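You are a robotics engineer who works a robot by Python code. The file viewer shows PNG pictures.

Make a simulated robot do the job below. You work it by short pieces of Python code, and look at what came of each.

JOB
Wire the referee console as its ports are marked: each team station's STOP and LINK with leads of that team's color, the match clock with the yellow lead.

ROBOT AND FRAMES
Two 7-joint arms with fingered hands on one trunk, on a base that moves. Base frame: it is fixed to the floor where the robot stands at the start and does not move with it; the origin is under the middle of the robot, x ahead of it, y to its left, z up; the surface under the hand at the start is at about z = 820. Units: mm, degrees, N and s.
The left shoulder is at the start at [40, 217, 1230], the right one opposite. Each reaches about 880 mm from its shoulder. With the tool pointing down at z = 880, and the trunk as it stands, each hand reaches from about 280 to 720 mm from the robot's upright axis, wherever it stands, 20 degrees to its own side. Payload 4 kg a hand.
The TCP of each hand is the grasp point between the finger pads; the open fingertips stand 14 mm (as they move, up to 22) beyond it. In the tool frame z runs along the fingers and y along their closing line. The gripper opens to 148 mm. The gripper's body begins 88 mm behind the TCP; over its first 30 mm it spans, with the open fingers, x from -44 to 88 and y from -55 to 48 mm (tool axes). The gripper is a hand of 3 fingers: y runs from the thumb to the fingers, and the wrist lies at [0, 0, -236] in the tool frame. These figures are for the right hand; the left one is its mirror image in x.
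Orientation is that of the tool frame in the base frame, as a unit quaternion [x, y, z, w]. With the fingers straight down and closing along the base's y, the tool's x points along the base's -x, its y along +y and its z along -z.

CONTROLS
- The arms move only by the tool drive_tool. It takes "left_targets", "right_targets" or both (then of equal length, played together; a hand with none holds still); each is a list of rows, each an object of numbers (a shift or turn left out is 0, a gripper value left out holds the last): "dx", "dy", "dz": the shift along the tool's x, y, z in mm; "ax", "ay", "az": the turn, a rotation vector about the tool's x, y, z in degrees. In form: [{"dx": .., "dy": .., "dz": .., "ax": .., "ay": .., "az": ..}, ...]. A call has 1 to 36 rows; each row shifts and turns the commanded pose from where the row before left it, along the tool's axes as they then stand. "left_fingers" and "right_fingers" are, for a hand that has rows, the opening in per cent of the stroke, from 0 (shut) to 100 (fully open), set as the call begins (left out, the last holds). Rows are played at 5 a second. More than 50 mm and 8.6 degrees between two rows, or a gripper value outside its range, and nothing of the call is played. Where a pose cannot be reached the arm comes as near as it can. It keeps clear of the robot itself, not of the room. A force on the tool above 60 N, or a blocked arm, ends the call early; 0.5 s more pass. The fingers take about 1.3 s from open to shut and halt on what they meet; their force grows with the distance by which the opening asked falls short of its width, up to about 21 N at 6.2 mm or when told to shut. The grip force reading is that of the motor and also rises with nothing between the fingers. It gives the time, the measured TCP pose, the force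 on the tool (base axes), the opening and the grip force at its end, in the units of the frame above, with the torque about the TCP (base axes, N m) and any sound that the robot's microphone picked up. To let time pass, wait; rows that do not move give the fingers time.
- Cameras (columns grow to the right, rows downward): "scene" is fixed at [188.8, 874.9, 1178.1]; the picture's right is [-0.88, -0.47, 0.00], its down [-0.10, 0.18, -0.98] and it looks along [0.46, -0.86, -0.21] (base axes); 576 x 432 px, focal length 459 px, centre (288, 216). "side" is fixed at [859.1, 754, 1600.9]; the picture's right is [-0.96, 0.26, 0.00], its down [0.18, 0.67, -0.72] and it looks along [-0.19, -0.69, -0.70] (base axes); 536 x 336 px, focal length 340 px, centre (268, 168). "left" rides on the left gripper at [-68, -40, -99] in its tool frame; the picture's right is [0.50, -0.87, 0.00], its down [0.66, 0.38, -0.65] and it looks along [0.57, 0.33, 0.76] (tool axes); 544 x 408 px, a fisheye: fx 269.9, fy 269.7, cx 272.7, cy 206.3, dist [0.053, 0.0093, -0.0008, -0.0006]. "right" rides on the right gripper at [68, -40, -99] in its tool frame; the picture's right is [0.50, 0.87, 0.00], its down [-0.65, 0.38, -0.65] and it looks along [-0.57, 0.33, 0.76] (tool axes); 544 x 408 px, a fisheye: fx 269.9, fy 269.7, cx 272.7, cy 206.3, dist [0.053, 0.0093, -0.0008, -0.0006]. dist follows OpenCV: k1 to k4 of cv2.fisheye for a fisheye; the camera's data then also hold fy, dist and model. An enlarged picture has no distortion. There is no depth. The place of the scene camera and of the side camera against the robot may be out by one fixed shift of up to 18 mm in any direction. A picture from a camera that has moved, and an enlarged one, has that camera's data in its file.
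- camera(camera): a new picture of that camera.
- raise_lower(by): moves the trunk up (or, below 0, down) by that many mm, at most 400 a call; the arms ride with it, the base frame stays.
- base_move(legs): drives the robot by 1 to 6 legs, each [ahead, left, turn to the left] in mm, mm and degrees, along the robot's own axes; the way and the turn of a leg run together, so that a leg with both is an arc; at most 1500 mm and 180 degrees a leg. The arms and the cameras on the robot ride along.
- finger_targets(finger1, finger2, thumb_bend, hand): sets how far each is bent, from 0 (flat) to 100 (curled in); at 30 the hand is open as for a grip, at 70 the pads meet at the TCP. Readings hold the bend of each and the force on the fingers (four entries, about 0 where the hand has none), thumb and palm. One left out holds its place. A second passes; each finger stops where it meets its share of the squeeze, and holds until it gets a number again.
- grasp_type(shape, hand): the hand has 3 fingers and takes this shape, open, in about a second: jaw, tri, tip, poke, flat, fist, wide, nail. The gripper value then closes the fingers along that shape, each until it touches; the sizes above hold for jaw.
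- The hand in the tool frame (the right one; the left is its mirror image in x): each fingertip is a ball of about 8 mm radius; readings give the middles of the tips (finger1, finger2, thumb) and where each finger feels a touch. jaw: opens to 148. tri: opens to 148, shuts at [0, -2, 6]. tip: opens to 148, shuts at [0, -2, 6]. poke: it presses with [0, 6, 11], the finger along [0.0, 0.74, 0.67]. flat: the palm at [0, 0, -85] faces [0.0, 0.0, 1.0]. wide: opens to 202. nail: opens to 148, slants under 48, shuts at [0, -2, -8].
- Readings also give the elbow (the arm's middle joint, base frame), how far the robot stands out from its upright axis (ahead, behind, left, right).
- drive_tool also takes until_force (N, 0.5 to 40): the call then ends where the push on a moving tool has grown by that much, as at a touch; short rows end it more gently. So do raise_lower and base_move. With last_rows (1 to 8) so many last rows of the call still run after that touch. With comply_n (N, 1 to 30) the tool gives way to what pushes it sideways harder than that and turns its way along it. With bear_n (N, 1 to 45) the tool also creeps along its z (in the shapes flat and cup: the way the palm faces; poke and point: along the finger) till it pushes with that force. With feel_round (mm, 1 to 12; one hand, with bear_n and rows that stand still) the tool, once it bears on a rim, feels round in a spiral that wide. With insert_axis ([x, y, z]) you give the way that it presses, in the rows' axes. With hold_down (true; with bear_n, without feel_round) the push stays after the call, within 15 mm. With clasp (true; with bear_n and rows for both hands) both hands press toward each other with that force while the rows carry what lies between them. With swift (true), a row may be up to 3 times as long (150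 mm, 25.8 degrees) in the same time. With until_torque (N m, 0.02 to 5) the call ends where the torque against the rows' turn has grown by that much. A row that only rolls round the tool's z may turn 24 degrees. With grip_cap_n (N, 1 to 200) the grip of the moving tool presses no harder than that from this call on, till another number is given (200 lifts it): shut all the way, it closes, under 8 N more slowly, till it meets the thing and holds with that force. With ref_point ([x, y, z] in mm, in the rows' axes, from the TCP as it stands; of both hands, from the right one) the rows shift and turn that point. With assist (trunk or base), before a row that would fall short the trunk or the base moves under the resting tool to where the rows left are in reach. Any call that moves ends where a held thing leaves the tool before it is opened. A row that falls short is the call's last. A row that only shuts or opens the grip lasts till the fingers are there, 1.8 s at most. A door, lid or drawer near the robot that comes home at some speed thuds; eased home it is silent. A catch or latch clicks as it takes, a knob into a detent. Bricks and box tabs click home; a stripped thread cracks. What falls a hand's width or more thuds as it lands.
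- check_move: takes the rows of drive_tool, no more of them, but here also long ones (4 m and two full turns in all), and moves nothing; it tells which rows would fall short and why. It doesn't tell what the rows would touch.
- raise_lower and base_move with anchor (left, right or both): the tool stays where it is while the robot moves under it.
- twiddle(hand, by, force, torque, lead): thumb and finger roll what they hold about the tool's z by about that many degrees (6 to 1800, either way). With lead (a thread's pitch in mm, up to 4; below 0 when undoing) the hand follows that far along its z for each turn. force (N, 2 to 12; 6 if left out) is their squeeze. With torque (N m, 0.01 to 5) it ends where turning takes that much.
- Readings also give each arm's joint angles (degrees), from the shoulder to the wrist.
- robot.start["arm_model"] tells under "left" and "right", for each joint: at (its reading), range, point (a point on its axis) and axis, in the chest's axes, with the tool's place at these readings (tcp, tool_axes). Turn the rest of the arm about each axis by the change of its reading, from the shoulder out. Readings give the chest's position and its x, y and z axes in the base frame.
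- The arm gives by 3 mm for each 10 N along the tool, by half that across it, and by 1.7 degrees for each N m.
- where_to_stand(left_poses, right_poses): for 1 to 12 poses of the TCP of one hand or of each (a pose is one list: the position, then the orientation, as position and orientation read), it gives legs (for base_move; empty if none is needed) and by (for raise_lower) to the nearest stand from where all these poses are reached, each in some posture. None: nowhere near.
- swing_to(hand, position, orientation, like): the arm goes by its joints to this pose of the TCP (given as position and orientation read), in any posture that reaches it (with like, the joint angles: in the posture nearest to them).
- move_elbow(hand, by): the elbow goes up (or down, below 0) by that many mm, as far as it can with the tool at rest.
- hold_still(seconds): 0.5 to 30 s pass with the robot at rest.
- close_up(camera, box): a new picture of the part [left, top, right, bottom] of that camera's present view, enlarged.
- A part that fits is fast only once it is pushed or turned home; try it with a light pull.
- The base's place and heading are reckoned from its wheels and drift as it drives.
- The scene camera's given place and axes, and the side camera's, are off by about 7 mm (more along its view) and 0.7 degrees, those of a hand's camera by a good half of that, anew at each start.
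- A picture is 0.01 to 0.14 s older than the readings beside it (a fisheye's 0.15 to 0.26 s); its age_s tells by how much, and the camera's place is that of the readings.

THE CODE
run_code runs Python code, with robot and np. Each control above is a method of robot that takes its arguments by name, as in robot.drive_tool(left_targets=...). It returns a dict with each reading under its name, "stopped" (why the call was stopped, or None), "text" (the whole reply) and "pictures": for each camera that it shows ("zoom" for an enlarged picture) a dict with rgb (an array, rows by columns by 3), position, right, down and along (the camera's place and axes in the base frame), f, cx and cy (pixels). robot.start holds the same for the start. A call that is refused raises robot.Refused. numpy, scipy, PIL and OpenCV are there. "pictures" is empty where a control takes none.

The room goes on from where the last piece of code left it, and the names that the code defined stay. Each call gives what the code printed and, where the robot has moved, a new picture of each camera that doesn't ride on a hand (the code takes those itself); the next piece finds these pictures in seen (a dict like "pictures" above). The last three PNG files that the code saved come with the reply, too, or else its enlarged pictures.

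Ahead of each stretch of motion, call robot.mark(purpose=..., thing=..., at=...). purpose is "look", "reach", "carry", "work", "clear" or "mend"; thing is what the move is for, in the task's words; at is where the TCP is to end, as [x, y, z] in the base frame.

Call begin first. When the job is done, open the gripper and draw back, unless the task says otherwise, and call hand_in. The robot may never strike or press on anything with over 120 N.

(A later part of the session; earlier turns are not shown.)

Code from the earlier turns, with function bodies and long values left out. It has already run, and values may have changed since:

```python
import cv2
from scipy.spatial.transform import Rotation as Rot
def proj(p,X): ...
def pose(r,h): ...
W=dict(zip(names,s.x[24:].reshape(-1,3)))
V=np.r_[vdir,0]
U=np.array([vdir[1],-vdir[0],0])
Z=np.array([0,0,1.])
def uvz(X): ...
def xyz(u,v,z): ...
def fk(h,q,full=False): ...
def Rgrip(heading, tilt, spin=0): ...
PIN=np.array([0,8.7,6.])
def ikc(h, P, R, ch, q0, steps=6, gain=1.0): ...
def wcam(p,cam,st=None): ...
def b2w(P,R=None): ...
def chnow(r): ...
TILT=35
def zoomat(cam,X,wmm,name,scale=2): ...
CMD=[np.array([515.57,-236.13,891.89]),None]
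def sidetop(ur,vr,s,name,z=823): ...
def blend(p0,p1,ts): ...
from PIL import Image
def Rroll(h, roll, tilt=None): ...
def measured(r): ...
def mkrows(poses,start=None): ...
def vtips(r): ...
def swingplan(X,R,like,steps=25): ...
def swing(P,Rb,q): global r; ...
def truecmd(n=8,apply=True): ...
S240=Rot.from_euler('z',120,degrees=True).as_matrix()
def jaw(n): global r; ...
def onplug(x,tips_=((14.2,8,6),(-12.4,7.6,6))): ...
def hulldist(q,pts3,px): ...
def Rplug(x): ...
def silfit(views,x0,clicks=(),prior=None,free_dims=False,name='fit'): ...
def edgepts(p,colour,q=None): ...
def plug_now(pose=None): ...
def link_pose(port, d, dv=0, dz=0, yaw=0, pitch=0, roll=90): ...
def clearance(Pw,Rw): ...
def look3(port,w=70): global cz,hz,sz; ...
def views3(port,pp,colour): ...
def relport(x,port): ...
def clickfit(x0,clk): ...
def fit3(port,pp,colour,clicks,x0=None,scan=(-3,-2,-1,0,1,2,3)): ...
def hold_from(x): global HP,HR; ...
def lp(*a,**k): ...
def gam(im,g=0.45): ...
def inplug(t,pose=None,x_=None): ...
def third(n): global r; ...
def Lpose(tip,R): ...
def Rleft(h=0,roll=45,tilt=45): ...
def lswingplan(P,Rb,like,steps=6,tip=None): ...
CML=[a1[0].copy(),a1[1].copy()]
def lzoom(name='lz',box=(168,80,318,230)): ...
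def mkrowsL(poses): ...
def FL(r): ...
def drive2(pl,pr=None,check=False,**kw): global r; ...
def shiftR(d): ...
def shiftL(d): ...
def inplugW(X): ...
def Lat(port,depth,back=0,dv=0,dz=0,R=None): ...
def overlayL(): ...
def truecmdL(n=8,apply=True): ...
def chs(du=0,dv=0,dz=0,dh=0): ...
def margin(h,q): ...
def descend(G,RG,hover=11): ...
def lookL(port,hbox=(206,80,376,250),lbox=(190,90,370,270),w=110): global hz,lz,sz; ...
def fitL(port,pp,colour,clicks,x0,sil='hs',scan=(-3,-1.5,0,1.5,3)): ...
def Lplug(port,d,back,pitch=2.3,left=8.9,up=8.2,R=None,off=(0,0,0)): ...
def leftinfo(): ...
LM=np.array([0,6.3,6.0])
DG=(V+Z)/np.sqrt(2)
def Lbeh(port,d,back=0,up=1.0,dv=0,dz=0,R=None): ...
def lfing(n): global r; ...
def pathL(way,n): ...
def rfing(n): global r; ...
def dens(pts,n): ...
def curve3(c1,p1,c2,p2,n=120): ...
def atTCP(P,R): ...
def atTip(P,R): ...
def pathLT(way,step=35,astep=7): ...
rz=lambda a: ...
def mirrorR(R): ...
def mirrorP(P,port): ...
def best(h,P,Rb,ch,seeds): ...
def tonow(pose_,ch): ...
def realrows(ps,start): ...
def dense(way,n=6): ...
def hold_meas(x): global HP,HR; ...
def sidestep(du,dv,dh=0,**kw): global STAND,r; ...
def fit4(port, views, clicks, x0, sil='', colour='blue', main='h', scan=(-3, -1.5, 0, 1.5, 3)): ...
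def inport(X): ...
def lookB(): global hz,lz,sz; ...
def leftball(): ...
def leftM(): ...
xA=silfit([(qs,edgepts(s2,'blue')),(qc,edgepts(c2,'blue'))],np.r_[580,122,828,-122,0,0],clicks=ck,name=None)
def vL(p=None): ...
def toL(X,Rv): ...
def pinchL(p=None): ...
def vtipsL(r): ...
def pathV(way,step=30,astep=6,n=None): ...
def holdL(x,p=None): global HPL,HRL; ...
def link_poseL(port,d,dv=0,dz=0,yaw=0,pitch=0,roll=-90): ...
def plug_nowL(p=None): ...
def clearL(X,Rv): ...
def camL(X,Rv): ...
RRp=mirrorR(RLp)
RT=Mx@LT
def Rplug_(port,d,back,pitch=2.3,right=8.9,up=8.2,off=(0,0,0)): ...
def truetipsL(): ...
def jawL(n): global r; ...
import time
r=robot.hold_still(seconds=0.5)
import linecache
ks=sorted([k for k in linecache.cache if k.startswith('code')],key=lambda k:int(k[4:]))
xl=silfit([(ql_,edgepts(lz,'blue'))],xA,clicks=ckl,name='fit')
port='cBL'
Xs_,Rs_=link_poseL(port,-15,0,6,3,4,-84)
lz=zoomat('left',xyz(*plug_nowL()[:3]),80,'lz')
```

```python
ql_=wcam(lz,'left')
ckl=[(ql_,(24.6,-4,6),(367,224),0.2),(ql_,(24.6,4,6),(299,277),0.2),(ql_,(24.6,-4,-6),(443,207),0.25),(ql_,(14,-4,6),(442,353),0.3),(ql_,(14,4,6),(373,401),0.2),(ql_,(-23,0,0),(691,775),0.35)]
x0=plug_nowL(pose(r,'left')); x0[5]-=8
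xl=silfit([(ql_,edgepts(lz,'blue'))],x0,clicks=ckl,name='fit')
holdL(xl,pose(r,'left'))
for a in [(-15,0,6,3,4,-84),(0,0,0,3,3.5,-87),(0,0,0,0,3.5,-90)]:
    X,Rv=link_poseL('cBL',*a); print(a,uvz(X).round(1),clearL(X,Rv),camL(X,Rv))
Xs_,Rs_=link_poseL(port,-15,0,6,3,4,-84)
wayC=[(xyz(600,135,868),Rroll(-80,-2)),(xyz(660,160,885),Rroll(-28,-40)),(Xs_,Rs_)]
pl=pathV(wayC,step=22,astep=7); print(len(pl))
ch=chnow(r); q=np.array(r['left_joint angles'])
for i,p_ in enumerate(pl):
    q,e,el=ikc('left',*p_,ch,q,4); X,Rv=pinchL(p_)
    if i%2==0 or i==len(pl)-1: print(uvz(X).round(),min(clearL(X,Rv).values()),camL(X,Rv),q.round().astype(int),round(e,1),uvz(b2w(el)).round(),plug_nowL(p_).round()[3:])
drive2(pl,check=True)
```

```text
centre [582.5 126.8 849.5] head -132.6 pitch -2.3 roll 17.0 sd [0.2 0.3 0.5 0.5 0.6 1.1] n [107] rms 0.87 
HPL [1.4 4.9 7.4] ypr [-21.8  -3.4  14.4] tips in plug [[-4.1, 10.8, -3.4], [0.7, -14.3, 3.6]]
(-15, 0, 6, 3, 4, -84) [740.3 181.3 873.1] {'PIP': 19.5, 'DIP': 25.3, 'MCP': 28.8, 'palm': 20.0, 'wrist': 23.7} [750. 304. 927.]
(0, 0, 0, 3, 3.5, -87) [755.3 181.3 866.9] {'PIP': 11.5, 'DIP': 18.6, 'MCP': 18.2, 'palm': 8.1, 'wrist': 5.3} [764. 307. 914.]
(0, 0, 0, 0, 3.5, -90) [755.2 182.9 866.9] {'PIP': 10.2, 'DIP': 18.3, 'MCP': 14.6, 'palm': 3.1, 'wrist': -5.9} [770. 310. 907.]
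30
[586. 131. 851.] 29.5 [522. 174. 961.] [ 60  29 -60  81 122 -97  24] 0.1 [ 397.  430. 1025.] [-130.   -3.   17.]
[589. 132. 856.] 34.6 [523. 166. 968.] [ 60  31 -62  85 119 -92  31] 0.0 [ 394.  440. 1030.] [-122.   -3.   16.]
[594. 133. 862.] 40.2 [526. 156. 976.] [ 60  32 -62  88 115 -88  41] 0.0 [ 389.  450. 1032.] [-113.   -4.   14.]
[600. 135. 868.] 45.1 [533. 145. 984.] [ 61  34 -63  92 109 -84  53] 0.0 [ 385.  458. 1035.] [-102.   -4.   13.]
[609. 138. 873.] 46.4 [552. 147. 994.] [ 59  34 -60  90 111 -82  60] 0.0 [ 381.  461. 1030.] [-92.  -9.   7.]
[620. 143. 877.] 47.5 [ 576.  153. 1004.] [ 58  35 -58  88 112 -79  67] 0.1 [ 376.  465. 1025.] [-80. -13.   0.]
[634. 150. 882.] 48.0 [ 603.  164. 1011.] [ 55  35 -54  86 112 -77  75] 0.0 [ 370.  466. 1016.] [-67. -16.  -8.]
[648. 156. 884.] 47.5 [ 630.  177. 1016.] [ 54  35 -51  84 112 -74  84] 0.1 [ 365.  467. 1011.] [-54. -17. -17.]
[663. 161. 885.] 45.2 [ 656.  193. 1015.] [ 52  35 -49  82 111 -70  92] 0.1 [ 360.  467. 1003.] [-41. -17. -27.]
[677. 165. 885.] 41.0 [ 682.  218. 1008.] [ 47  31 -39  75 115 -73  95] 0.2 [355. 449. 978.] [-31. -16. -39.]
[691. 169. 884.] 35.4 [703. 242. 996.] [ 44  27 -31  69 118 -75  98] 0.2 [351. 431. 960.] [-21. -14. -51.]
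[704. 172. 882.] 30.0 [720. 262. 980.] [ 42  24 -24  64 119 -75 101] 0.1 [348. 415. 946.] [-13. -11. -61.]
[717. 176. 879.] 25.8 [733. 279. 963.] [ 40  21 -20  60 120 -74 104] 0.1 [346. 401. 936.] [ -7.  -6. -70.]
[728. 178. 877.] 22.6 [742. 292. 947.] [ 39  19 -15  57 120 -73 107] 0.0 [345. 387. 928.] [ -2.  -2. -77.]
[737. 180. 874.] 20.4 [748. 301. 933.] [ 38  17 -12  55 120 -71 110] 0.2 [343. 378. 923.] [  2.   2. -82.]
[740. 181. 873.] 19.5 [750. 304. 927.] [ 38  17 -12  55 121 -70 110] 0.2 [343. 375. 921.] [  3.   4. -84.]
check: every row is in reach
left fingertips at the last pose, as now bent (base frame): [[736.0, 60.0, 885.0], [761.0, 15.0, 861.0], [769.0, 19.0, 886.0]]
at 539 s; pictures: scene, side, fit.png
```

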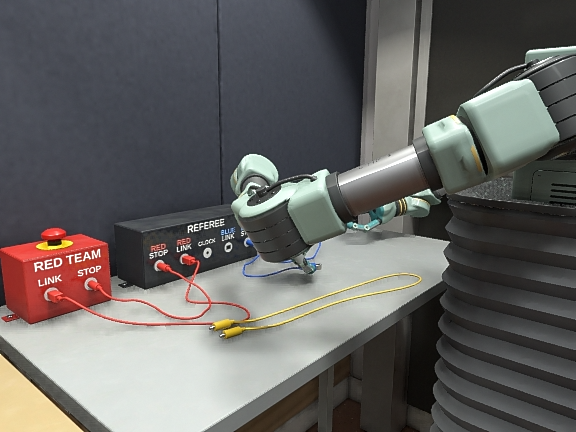

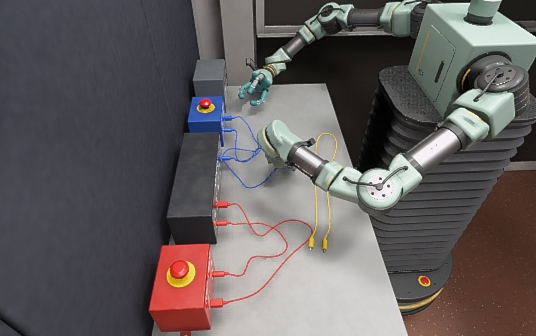

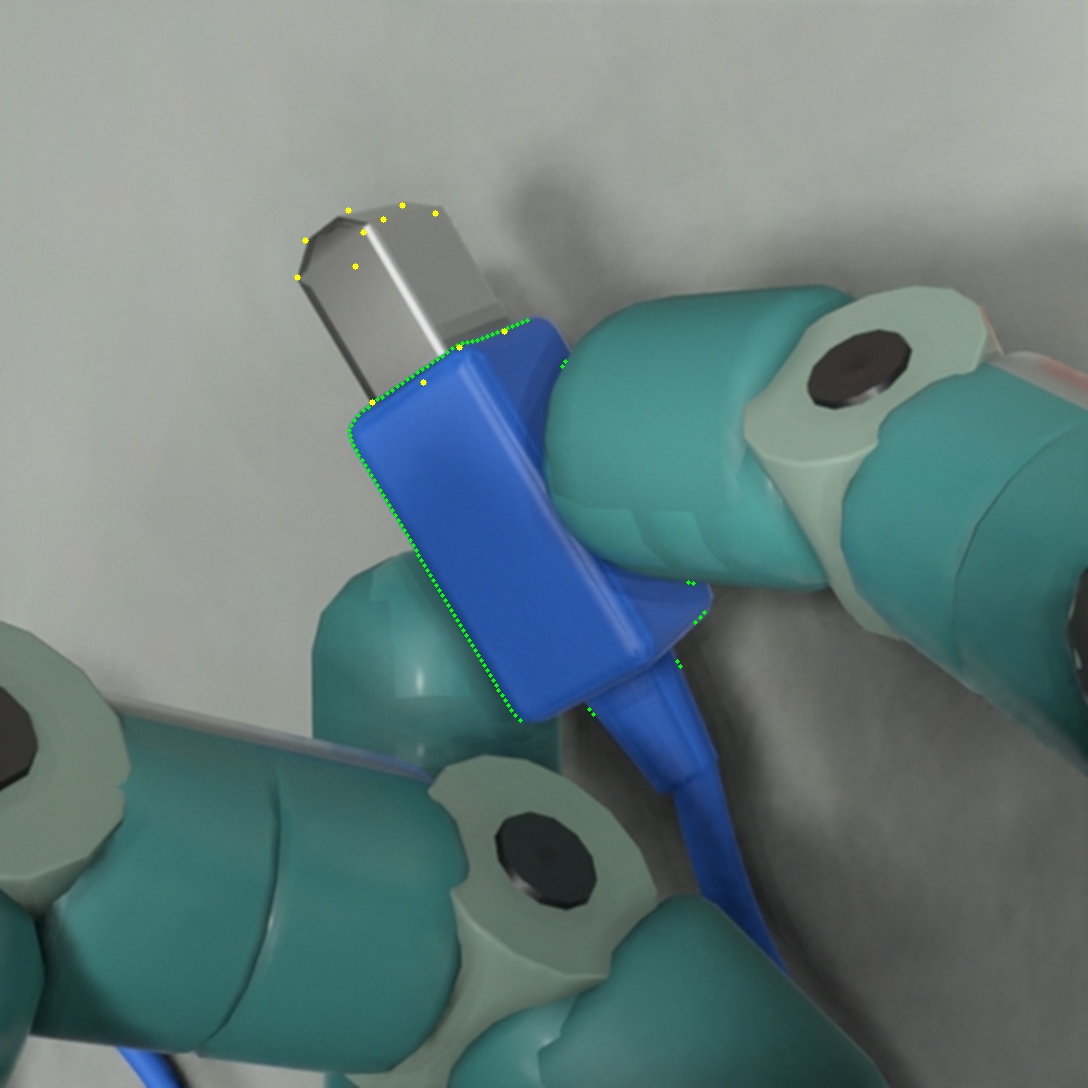

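```python
Pw,Rw=link_pose('bL',4,0,0,-2.5,3.5,87); print('right case',clearance(Pw,Rw),'cam',uvz(Pw+Rw@S240.T@np.array([68,-40,-99])))
for a in [(4,0,0,3,3.5,-87),(4,0,0,4,4,-85),(4,0,0,5,5,-84)]:
    X,Rv=link_poseL('cBL',*a); print(a,uvz(X).round(1),clearL(X,Rv),camL(X,Rv))
Pr,Rr=b2w(*measured(r)); cR=Pr+Rr@np.array([68,-40,-99]); print(uvz(cR))
s1=zoomat('side',cR,200,'s1')
Pl,Rl=b2w(*pose(r,'left')); cL=Pl+Rl@np.array([-68,-40,-99]); 
c1=zoomat('scene',cL,330,'c1'); print(proj(wcam(c1,'scene'),cL),proj(wcam(c1,'scene'),Pl+Rl@np.array([0,0,-236])),proj(wcam(s1,'side'),cR))
```

```text
right case {'PIP': 5.2, 'DIP': 15.8, 'MCP': 12.6, 'palm': 5.1, 'wrist': 5.0} cam [ 759.7 -214.7  931. ]
(4, 0, 0, 3, 3.5, -87) [759.3 181.3 866.9] {'PIP': 11.5, 'DIP': 18.6, 'MCP': 18.2, 'palm': 8.1, 'wrist': 5.3} [768. 307. 914.]
(4, 0, 0, 4, 4, -85) [759.3 180.8 867.1] {'PIP': 13.1, 'DIP': 19.2, 'MCP': 21.5, 'palm': 12.4, 'wrist': 14.0} [767. 305. 918.]
(4, 0, 0, 5, 5, -84) [759.4 180.2 867.7] {'PIP': 14.9, 'DIP': 20.2, 'MCP': 24.4, 'palm': 15.7, 'wrist': 20.2} [766. 303. 921.]
[ 694.7 -288.9  970.7]
[576.2 432.3] [128.6 102.1] [536.4 336.6]
at 539 s; pictures: s1.png, c1.png
```

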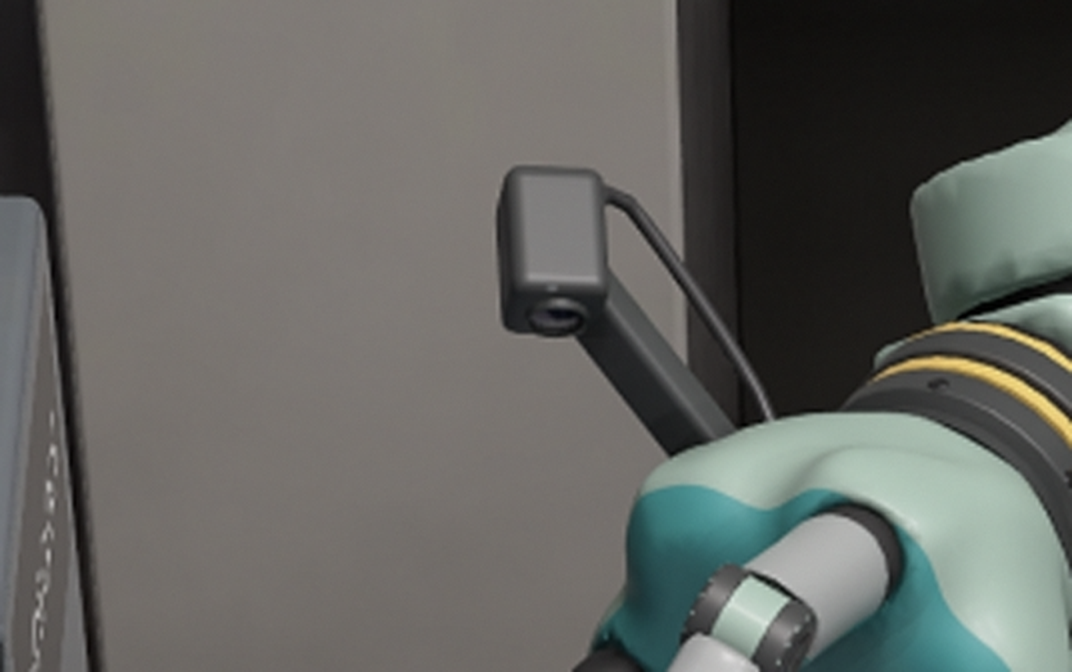

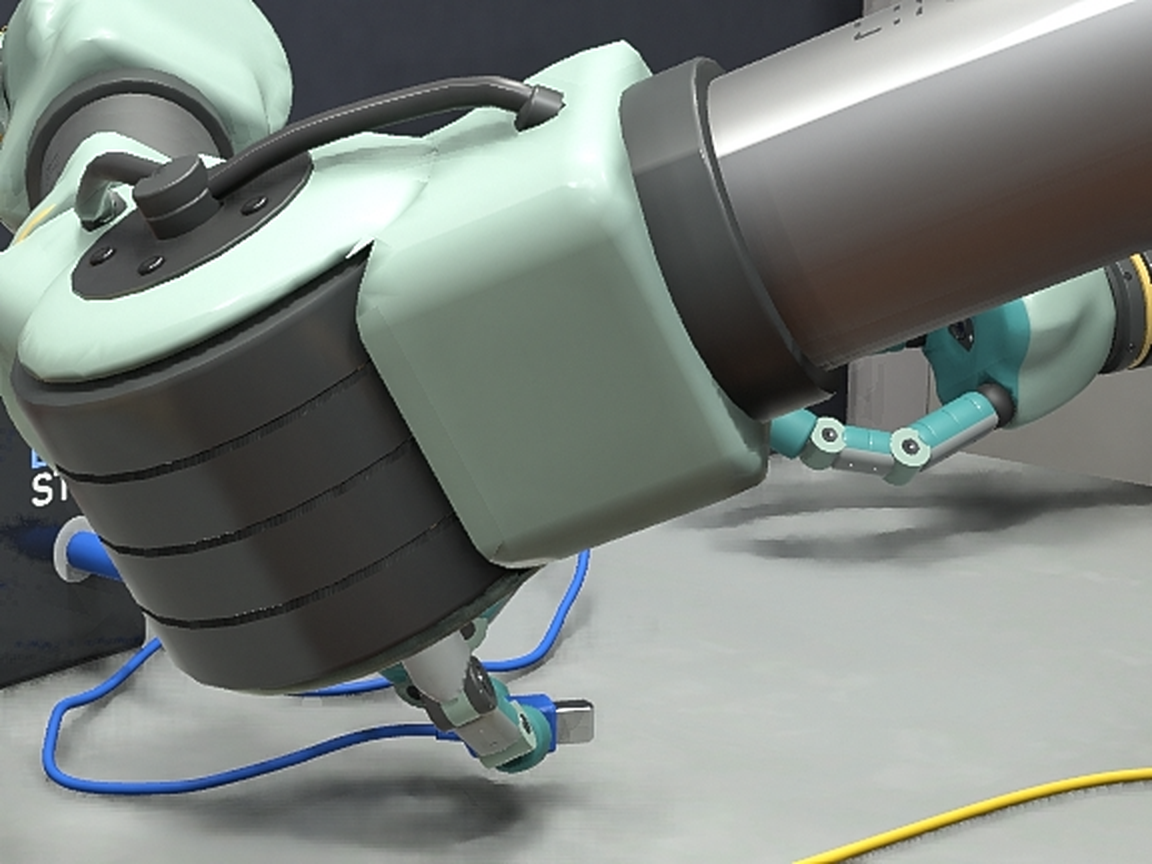

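```python
drive2(pl+[pl[-1]]); print(vtipsL(r).tolist()); time.sleep(0.3)
lz=zoomat('left',W[port]-U*28,90,'lz'); sz=zoomat('side',W[port]-U*30+V*5,130,'sz'); hz=zoomat('right',W[port]-U*30,130,'hz')
```

```text
t 545.9 stop None P [767.1  25.4 870.5] uvz [742.4 194.6 870.5] F [0.2, 0.2, -0.3] T [0.0, -0.02, -0.02] q [ 43.  27. -39.  57. 144. -53.  99.] base [74.9, 48.2, -12.4]
   bend [100.0, 67.0, 65.0] ff [0.0, 3.7, 0.0, 0.0, 3.6, 0.1] tips [[18.4, -11.3, -45.0], [10.4, 7.1, 8.0], [0.7, -17.0, 4.5]] grip 3.4
   > left_touch: [-, [8.7, 1.2, 7.9], [1.9, -10.9, 5.1]]
   > left joints allow a turn about the tool's z of: [290.0, -80.0]
   left meas-cmd [-0.8 -0.5  0.4] | right [ 1.1  0.6 -0.2] ff [0.1, 0.0, 0.0, 0.0, 0.0, 0.1]
   left force u,v,z [ 0.2  0.2 -0.3] ff [0.0, 3.7, 0.0, 0.0, 3.6, 0.1] touch [None, [8.7, 1.2, 7.9], [1.9, -10.9, 5.1]]
   force u,v,z [-0.3  0.5  0.4]
[[0.6, 21.6, -45.0], [-11.3, 5.5, 8.0], [14.4, 9.1, 4.5]]
at 546 s; pictures: scene, side, lz.png, sz.png, hz.png
```

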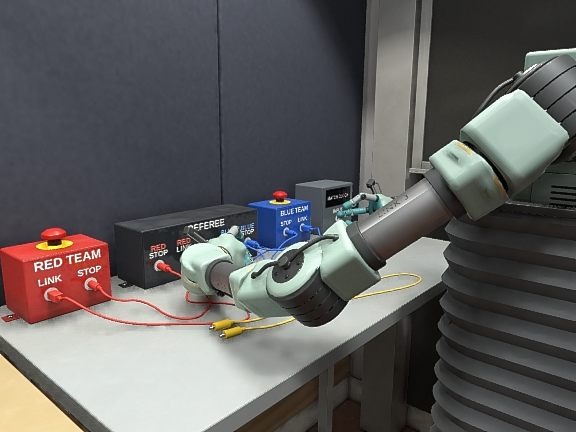

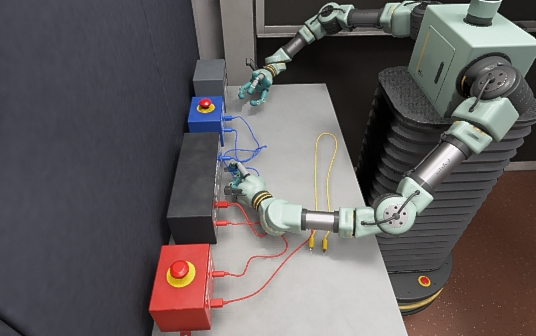

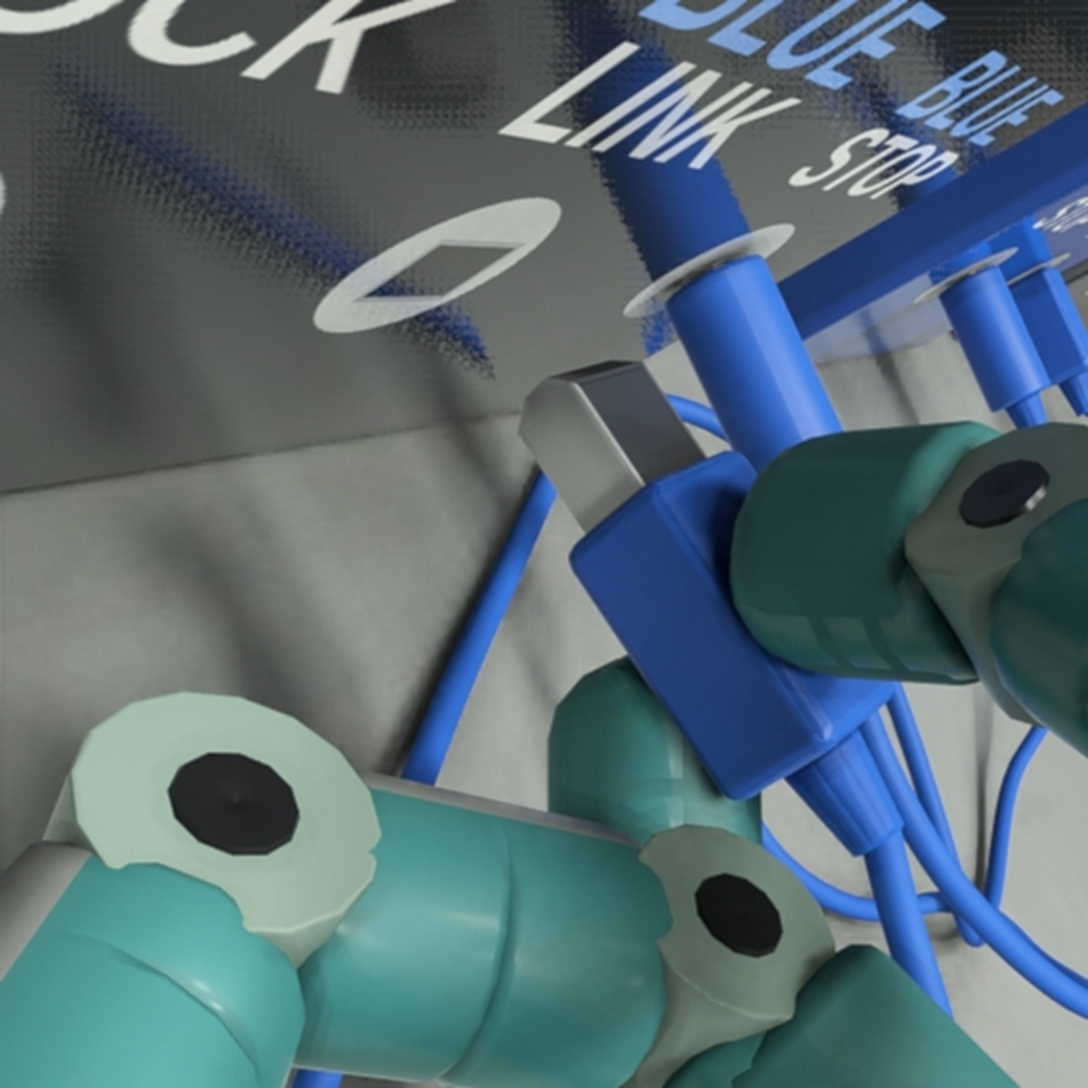

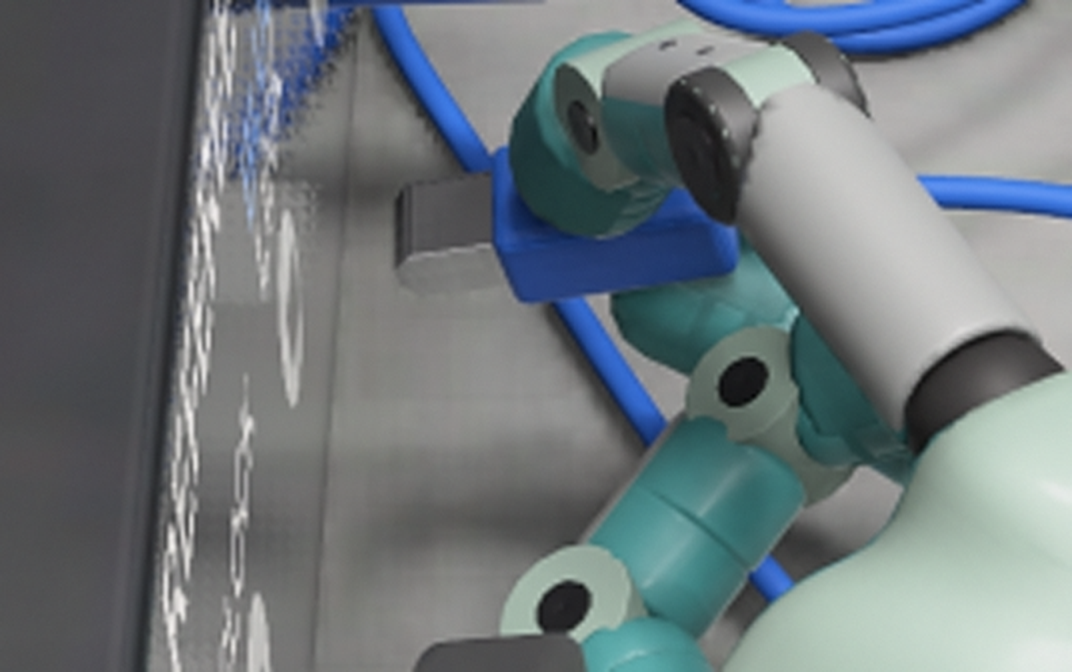

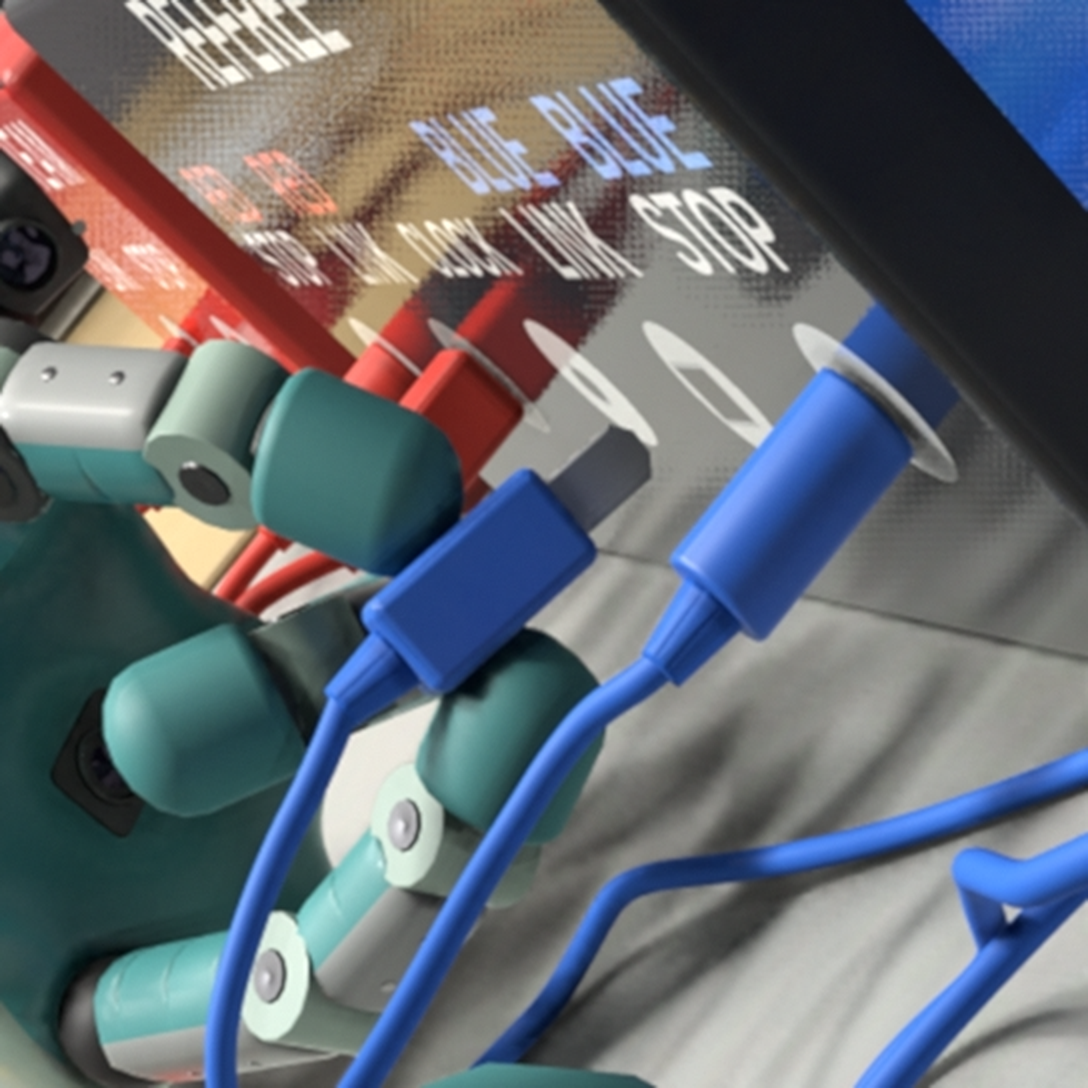

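```python
cl=[('l',(24.6,-4,6),(574,381)),('l',(24.6,4,6),(519,427)),('l',(24.6,-4,-6),(641,363)),('l',(14,-4,6),(645,486)),('l',(14,4,6),(586,531)),('l',(-23,0,0),(884,840)),
    ('s',(24.6,-4,6),(413,253)),('s',(24.6,-4,-6),(412,184)),('s',(14,-4,6),(493,246)),
    ('h',(24.6,-4,-6),(611,426)),('h',(24.6,4,-6),(650,478)),('h',(14,-4,-6),(549,485)),('h',(-23,0,0),(343,706))]
x,cm=fit4(port,{'l':(lz,'left',(437,267)),'s':(sz,'side',(290,308)),'h':(hz,'right',(709,391))},cl,plug_nowL(),sil='lsh',main='l')
print('by hold',plug_nowL().round(1)); truecmdL(); holdL(x)
print(RT,LM,DG if 'DG' in globals() else None); print(np.round([uvz(RRp[:,i]) for i in range(3)],2))
```

```text
left port residual [-0.9  0.5 -1.3]
   side port residual [ 0.1  0.6 -0.6]
   right port residual [-0.1 -0.3 -1.6]
[(-3, 15.4), (-1.5, 9.5), (0, 6.9), (1.5, 5.5), (3, 5.6)]
clicks only clickfit [746.3 177.4 872.9   1.    8.4 -95. ] 1.17
   tip - port uvz [-13.3  -5.8   4.3]
centre [746.2 177.4 873.2] head 1.0 pitch 8.7 roll -98.4 sd [0.  0.1 0.  0.3 0.2 0.4] n [95, 68, 58] rms 0.92 
   tip - port uvz [-13.5  -5.8   4.5]
   misses [0.4, 0.8, 0.8, 0.3, 0.4, 0.7, 1.2, 0.6, 0.3, 0.8, 0.3, 0.8, 0.3]
by hold [744.5 182.3 872.6   3.    4.  -84. ]
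   true left cmd - CML [ 0.2 -0.5  0. ] sd 0.26
HPL [ 2.   6.2 11.8] ypr [-16.9  -2.1  -0.1] tips in plug [[-5.3, 12.3, 3.8], [-2.5, -13.7, 4.4]]
[-8.6  5.   6. ] [0.  6.3 6. ] [0.2 0.7 0.7]
[[-0.  -0.7 -0.7]
 [-0.7  0.5 -0.5]
 [ 0.7  0.5 -0.5]]
at 546 s; pictures: scene, side
```

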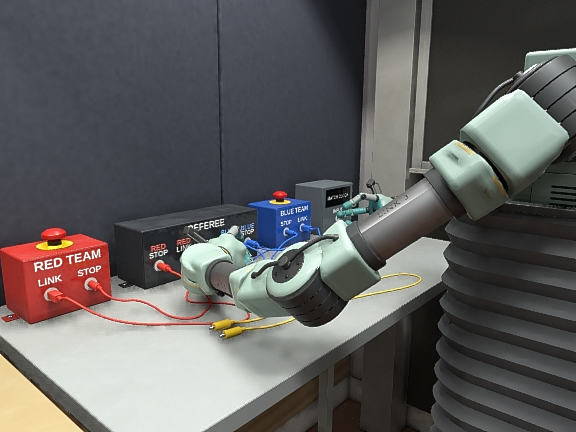

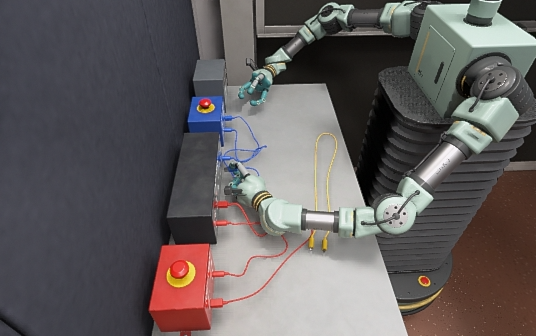

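```python
def overlay(x,cm,pics,name='ov',crop=None):
    ims=[]
    for k,p_ in pics.items():
        q=cm[k]; im=np.ascontiguousarray(p_['rgb']).copy(); C=xyz(*x[:3]); R=Rplug(x); pts=[]
        def box(x0,x1,hy,hz_,col):
            c=[(a,b,d) for a in (x0,x1) for b in (-hy,hy) for d in (-hz_,hz_)]
            for i in range(8):
                for j in range(i):
                    if sum(c[i][m]!=c[j][m] for m in range(3))==1:
                        a=proj(q,C+R@np.array(c[i])); b=proj(q,C+R@np.array(c[j])); pts.append(a); cv2.line(im,(int(a[0]),int(a[1])),(int(b[0]),int(b[1])),col,1,cv2.LINE_AA)
        box(-14,14,7,8,(0,255,0)); box(14,24.6,4,6,(255,255,0))
        a=proj(q,C+R@np.array([-23,0,0])); cv2.circle(im,(int(a[0]),int(a[1])),3,(255,0,0),-1); pts.append(a)
        hp=[proj(q,W[port]+V*a_+Z*b_) for a_,b_ in ((6.5,4.5),(-6.5,4.5),(-6.5,-4.5),(6.5,-4.5))]; cv2.polylines(im,[np.int32(hp)],True,(255,0,0),1,cv2.LINE_AA); pts+=hp
        pts=np.array(pts); c=(pts.min(0)+pts.max(0))/2; h=np.ptp(pts,axis=0).max()/2+30
        ims.append(np.array(Image.fromarray(im).crop((int(c[0]-h),int(c[1]-h),int(c[0]+h),int(c[1]+h))).resize((640,640),Image.LANCZOS)))
    Image.fromarray(np.hstack(ims)).save(name+'.png')
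overlay(x,cm,{'l':lz,'s':sz,'h':hz})
Pp,Rp_=Rplug_(port,3,62,right=66,up=55); Pw,Rw=b2w(Pp,Rp_); print(uvz(Pw))
a2=swingplan(Pw+Rw@PIN,Rw,np.array([57,8,-78,71,26,-41,-65.]),8); print(a2[0]-Pp)
```

```text
[679.9 106.1 923.5]
q [ 59.  23. -73. 103.  39. -64. -58.] 0.1 elbow [ 412. -270. 1007.]
   pinch [ 696. -179.  897.] cam [ 690. -288.  975.] elbow [ 358. -412. 1097.]
   pinch [ 731. -137.  965.] cam [ 703. -261. 1008.] elbow [ 370. -396. 1087.]
   pinch [ 761. -120. 1013.] cam [ 712. -244. 1024.] elbow [ 381. -379. 1076.]
   pinch [ 786. -113. 1032.] cam [ 718. -228. 1024.] elbow [ 390. -362. 1065.]
   pinch [ 803. -102. 1023.] cam [ 718. -206. 1009.] elbow [ 397. -344. 1053.]
   pinch [805. -75. 993.] cam [ 712. -172.  988.] elbow [ 403. -326. 1042.]
   pinch [787. -27. 956.] cam [ 697. -127.  966.] elbow [ 408. -307. 1030.]
   pinch [745.  39. 926.] cam [673. -72. 950.] elbow [ 411. -289. 1019.]
   pinch [678. 113. 916.] cam [638. -12. 945.] elbow [ 412. -270. 1007.]
[ 0. -0.  0.]
at 546 s; pictures: ov.png
```

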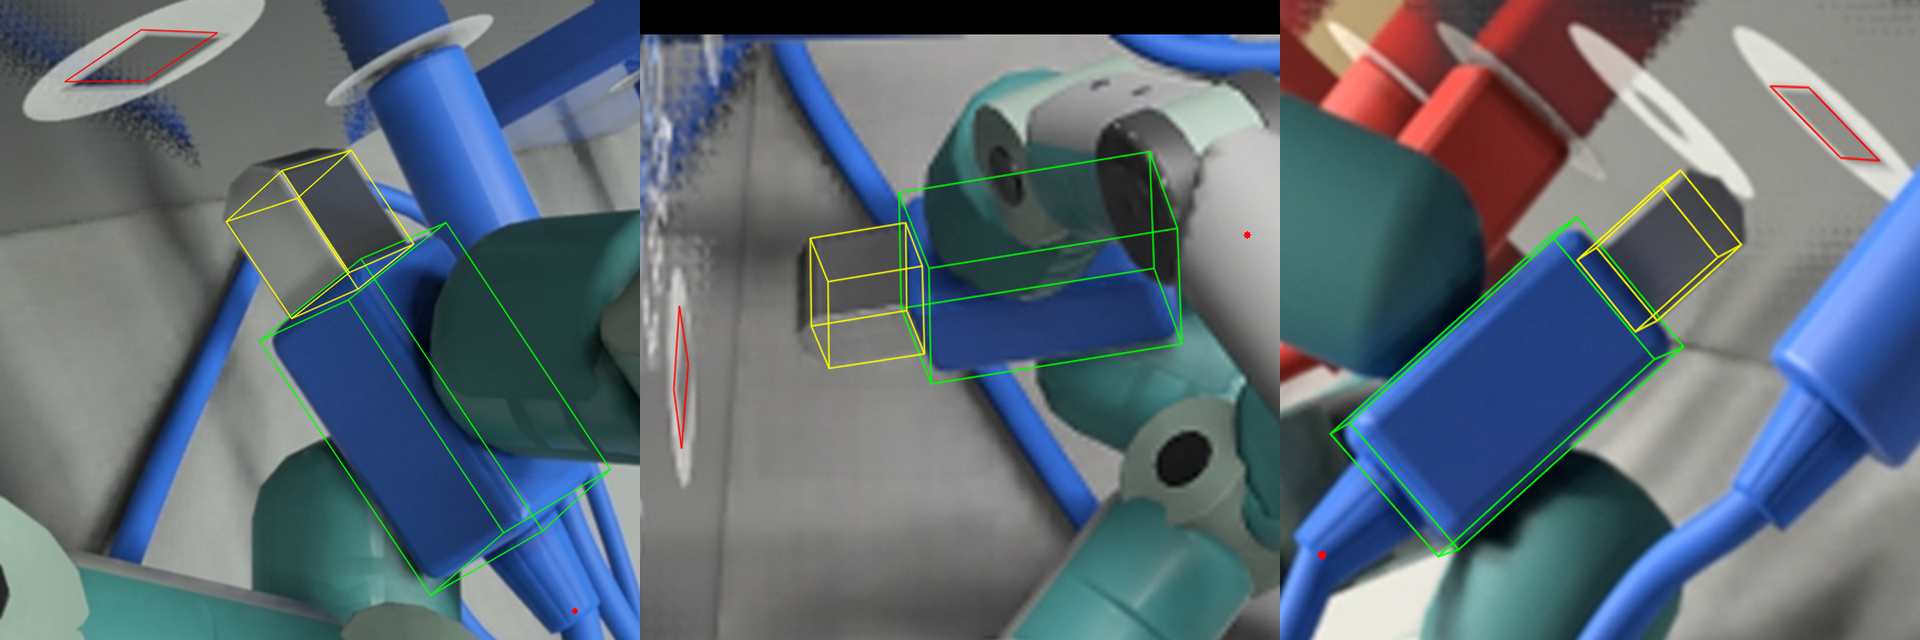

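```python
print([j['range'] for j in robot.start['arm_model']['right']['joints']] if isinstance(robot.start['arm_model']['right'],dict) and 'joints' in robot.start['arm_model']['right'] else robot.start['arm_model']['right'].keys())
c_,Rc=chnow(r); q0=np.array(r['right_joint angles'])
def swingpts(q,n=17):
    out=[]
    for t in np.linspace(0,1,n):
        qq=q0*(1-t)+q*t; p,Rt,pts,_=fk('right',qq,True)
        out.append([uvz(b2w(c_+Rc@(p+Rt@np.array(a)))) for a in ((22,13,6),(-22,13,6),(68,-40,-99),(0,0,-236))]+[uvz(b2w(c_+Rc@pts[3]))])
    return np.array(out)
for back,right,up in [(62,66,55),(120,100,70),(160,120,80),(200,140,90),(160,200,90),(200,200,110),(130,250,110)]:
    Pp,Rp_=Rplug_(port,3,back,right=right,up=up)
    q,e,el=ikc('right',Pp,Rp_,(c_,Rc),np.array([57,8,-78,71,26,-41,-65.]),8); S=swingpts(q)
    i=S[:,:2,0].max(1).argmax()
    print((back,right,up),q.round().astype(int),round(e,1),'max tip u',S[i,:2].round().tolist(),'lowest z for u>750',S[:,:2][S[:,:2,0]>750][:,2].min().round() if (S[:,:2,0]>750).any() else None)
# continuous path
Pp,Rp_=Rplug_(port,3,62,right=66,up=55); q=q0.copy()
for p_ in blend(CMD,(Pp,Rp_),np.linspace(0,1,13)[1:]):
    q,e,el=ikc('right',*p_,(c_,Rc),q,3); print(uvz(b2w(p_[0])).round(),q.round().astype(int),round(e,1))
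print(robot.check_move(right_targets=mkrows(blend(CMD,(Pp,Rp_),np.linspace(0,1,25)[1:])))['text'][:600])
```

```text
dict_keys(['at', 'range', 'point', 'axis', 'slides', 'tcp', 'tool_axes'])
(62, 66, 55) [ 59  23 -73 103  39 -64 -58] 0.1 max tip u [[812.0, -109.0, 997.0], [801.0, -70.0, 1015.0]] lowest z for u>750 922.0
(120, 100, 70) [ 56  30 -71 119  41 -74 -52] 0.1 max tip u [[779.0, -123.0, 1026.0], [763.0, -85.0, 1043.0]] lowest z for u>750 975.0
(160, 120, 80) [ 54  33 -69 129  43 -82 -48] 0.1 max tip u [[759.0, -124.0, 1035.0], [742.0, -88.0, 1054.0]] lowest z for u>750 1022.0
(200, 140, 90) [ 54  37 -69 139  44 -88 -43] 0.0 max tip u [[741.0, -127.0, 1052.0], [719.0, -93.0, 1069.0]] lowest z for u>750 None
(160, 200, 90) [ 51  47 -62 132  47 -71 -58] 0.2 max tip u [[762.0, -188.0, 1035.0], [746.0, -150.0, 1049.0]] lowest z for u>750 1012.0
(200, 200, 110) [ 52  48 -62 142  50 -80 -50] 0.0 max tip u [[747.0, -178.0, 1056.0], [729.0, -142.0, 1073.0]] lowest z for u>750 None
(130, 250, 110) [ 55  54 -61 127  54 -60 -68] 0.2 max tip u [[779.0, -242.0, 1034.0], [768.0, -201.0, 1047.0]] lowest z for u>750 981.0
[ 693. -159.  904.] [  74   50 -114   70 -129  -53   42] 0.3
[ 692. -135.  906.] [  74   50 -111   78 -127  -42   38] 0.1
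[ 691. -111.  907.] [  72   51 -108   84 -122  -32   33] 0.1
[689. -87. 909.] [  69   50 -101   90 -113  -21   23] 0.1
[688. -63. 911.] [ 57  49 -81  95 -96  -4  -4] 0.3
[687. -39. 913.] [  36   39  -46   99 -128   25    5] 0.1
[686. -14. 915.] [  32   31  -37  102 -143   38   11] 0.3
[685.  10. 916.] [  30   23  -32  104 -154   50   16] 0.3
[683.  34. 918.] [  32   21  -34  105 -162   57   26] 2.6
[682.  58. 920.] [  36   23  -40  104 -162   59   38] 22.8
[681.  82. 922.] [  48   27  -56  102 -162   58   60] 35.7
[680. 106. 924.] [  74   28  -91  101 -162   50  101] 37.7
every row is in reach
right fingertips at the last pose, as now bent (base frame): [[683.0, -48.0, 899.0], [690.0, -17.0, 930.0], [709.0, -58.0, 934.0]]
at 546 s; pictures: scene, side
```

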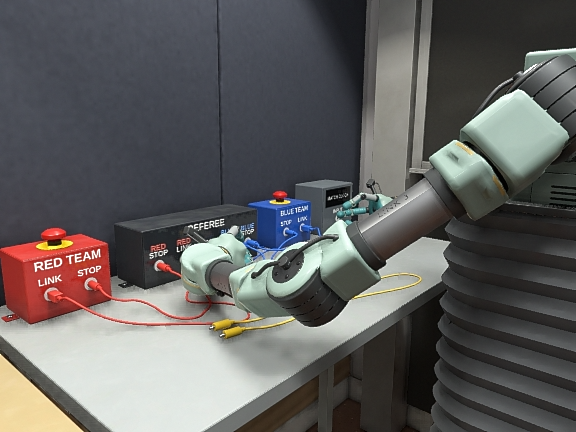

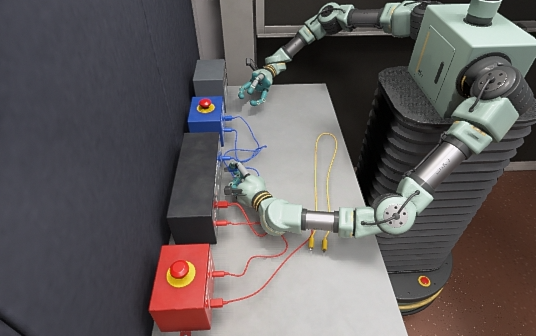

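```python
Pp,Rp_=Rplug_(port,3,120,right=100,up=70)
q,e,el=ikc('right',Pp,Rp_,(c_,Rc),np.array([57,8,-78,71,26,-41,-65.]),8)
robot.mark(purpose='reach',thing='rear of the blue LINK plug, to press it in with a right fingertip',at=list(map(float,Rplug_(port,-1.5,5)[0])))
r=robot.finger_targets(finger1=61,finger2=61,thumb_bend=100,hand='right'); print(r['right_bend'],r['right_fingertips'],r['right_shape'])
swing(Pp,Rp_,q)
rfing(69); print(r['right_fingertips'],r['left_finger forces'])
truecmdL(); truecmd(); print('L meas-cmd',uvz(pose(r,'left')[0]-CML[0]),'R',uvz(measured(r)[0]-CMD[0]),np.degrees(Rot.from_matrix(measured(r)[1]@CMD[1].T).as_rotvec()))
lz=zoomat('left',W[port]-U*28,90,'lz'); sz=zoomat('side',W[port]-U*30+V*5,130,'sz'); hz=zoomat('right',W[port]-U*30,130,'hz')
```

```text
[61.0, 61.0, 100.0] [[21.7, 12.7, 7.1], [-21.1, 13.1, 6.5], [0.1, 27.1, -33.2]] fingers
t 552.6 stop None P [624.3 -62.8 940.9] uvz [622.7  77.  940.9] F [-0.3, -0.4, -0.2] T [0.01, -0.01, 0.03] q [ 57.  30. -72. 120.  41. -75. -51.] base [74.9, 48.2, -12.4]
   bend [61.0, 61.0, 100.0] ff [0.0, 0.1, 0.1, 0.1, 0.0, 0.0] tips [[21.7, 12.7, 7.1], [-21.1, 13.1, 6.5], [0.4, 28.7, -38.2]] grip 0.1
   > left_touch: [-, [8.7, 0.7, 6.9], [2.4, -10.1, 5.2]]
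   meas-cmd [ 1.  -0.5 -0.3] [-0.1 -0.1 -0.1]
   t 553.5 [69.0, 68.0, 100.0] [[9.6, 4.7, 5.9], [-8.5, 6.3, 5.6]] ff [0.0, 0.1, 0.1, 0.0, 0.0, 0.1]
   force u,v,z [-0.2 -0.   0.1]
[[9.6, 4.7, 5.9], [-8.5, 6.3, 5.6], [0.4, 28.7, -38.2]] [0.1, 3.7, 0.0, 0.1, 3.6, 0.0]
   true left cmd - CML [0. 0. 0.] sd 0.26
   true cmd - CMD [0.1 0.6 0.2] sd 0.28
L meas-cmd [1.1 1.3 0.7] R [ 1.  -1.1 -0.7] [-0.1 -0.1 -0.1]
at 554 s; pictures: scene, side, lz.png, sz.png, hz.png
```

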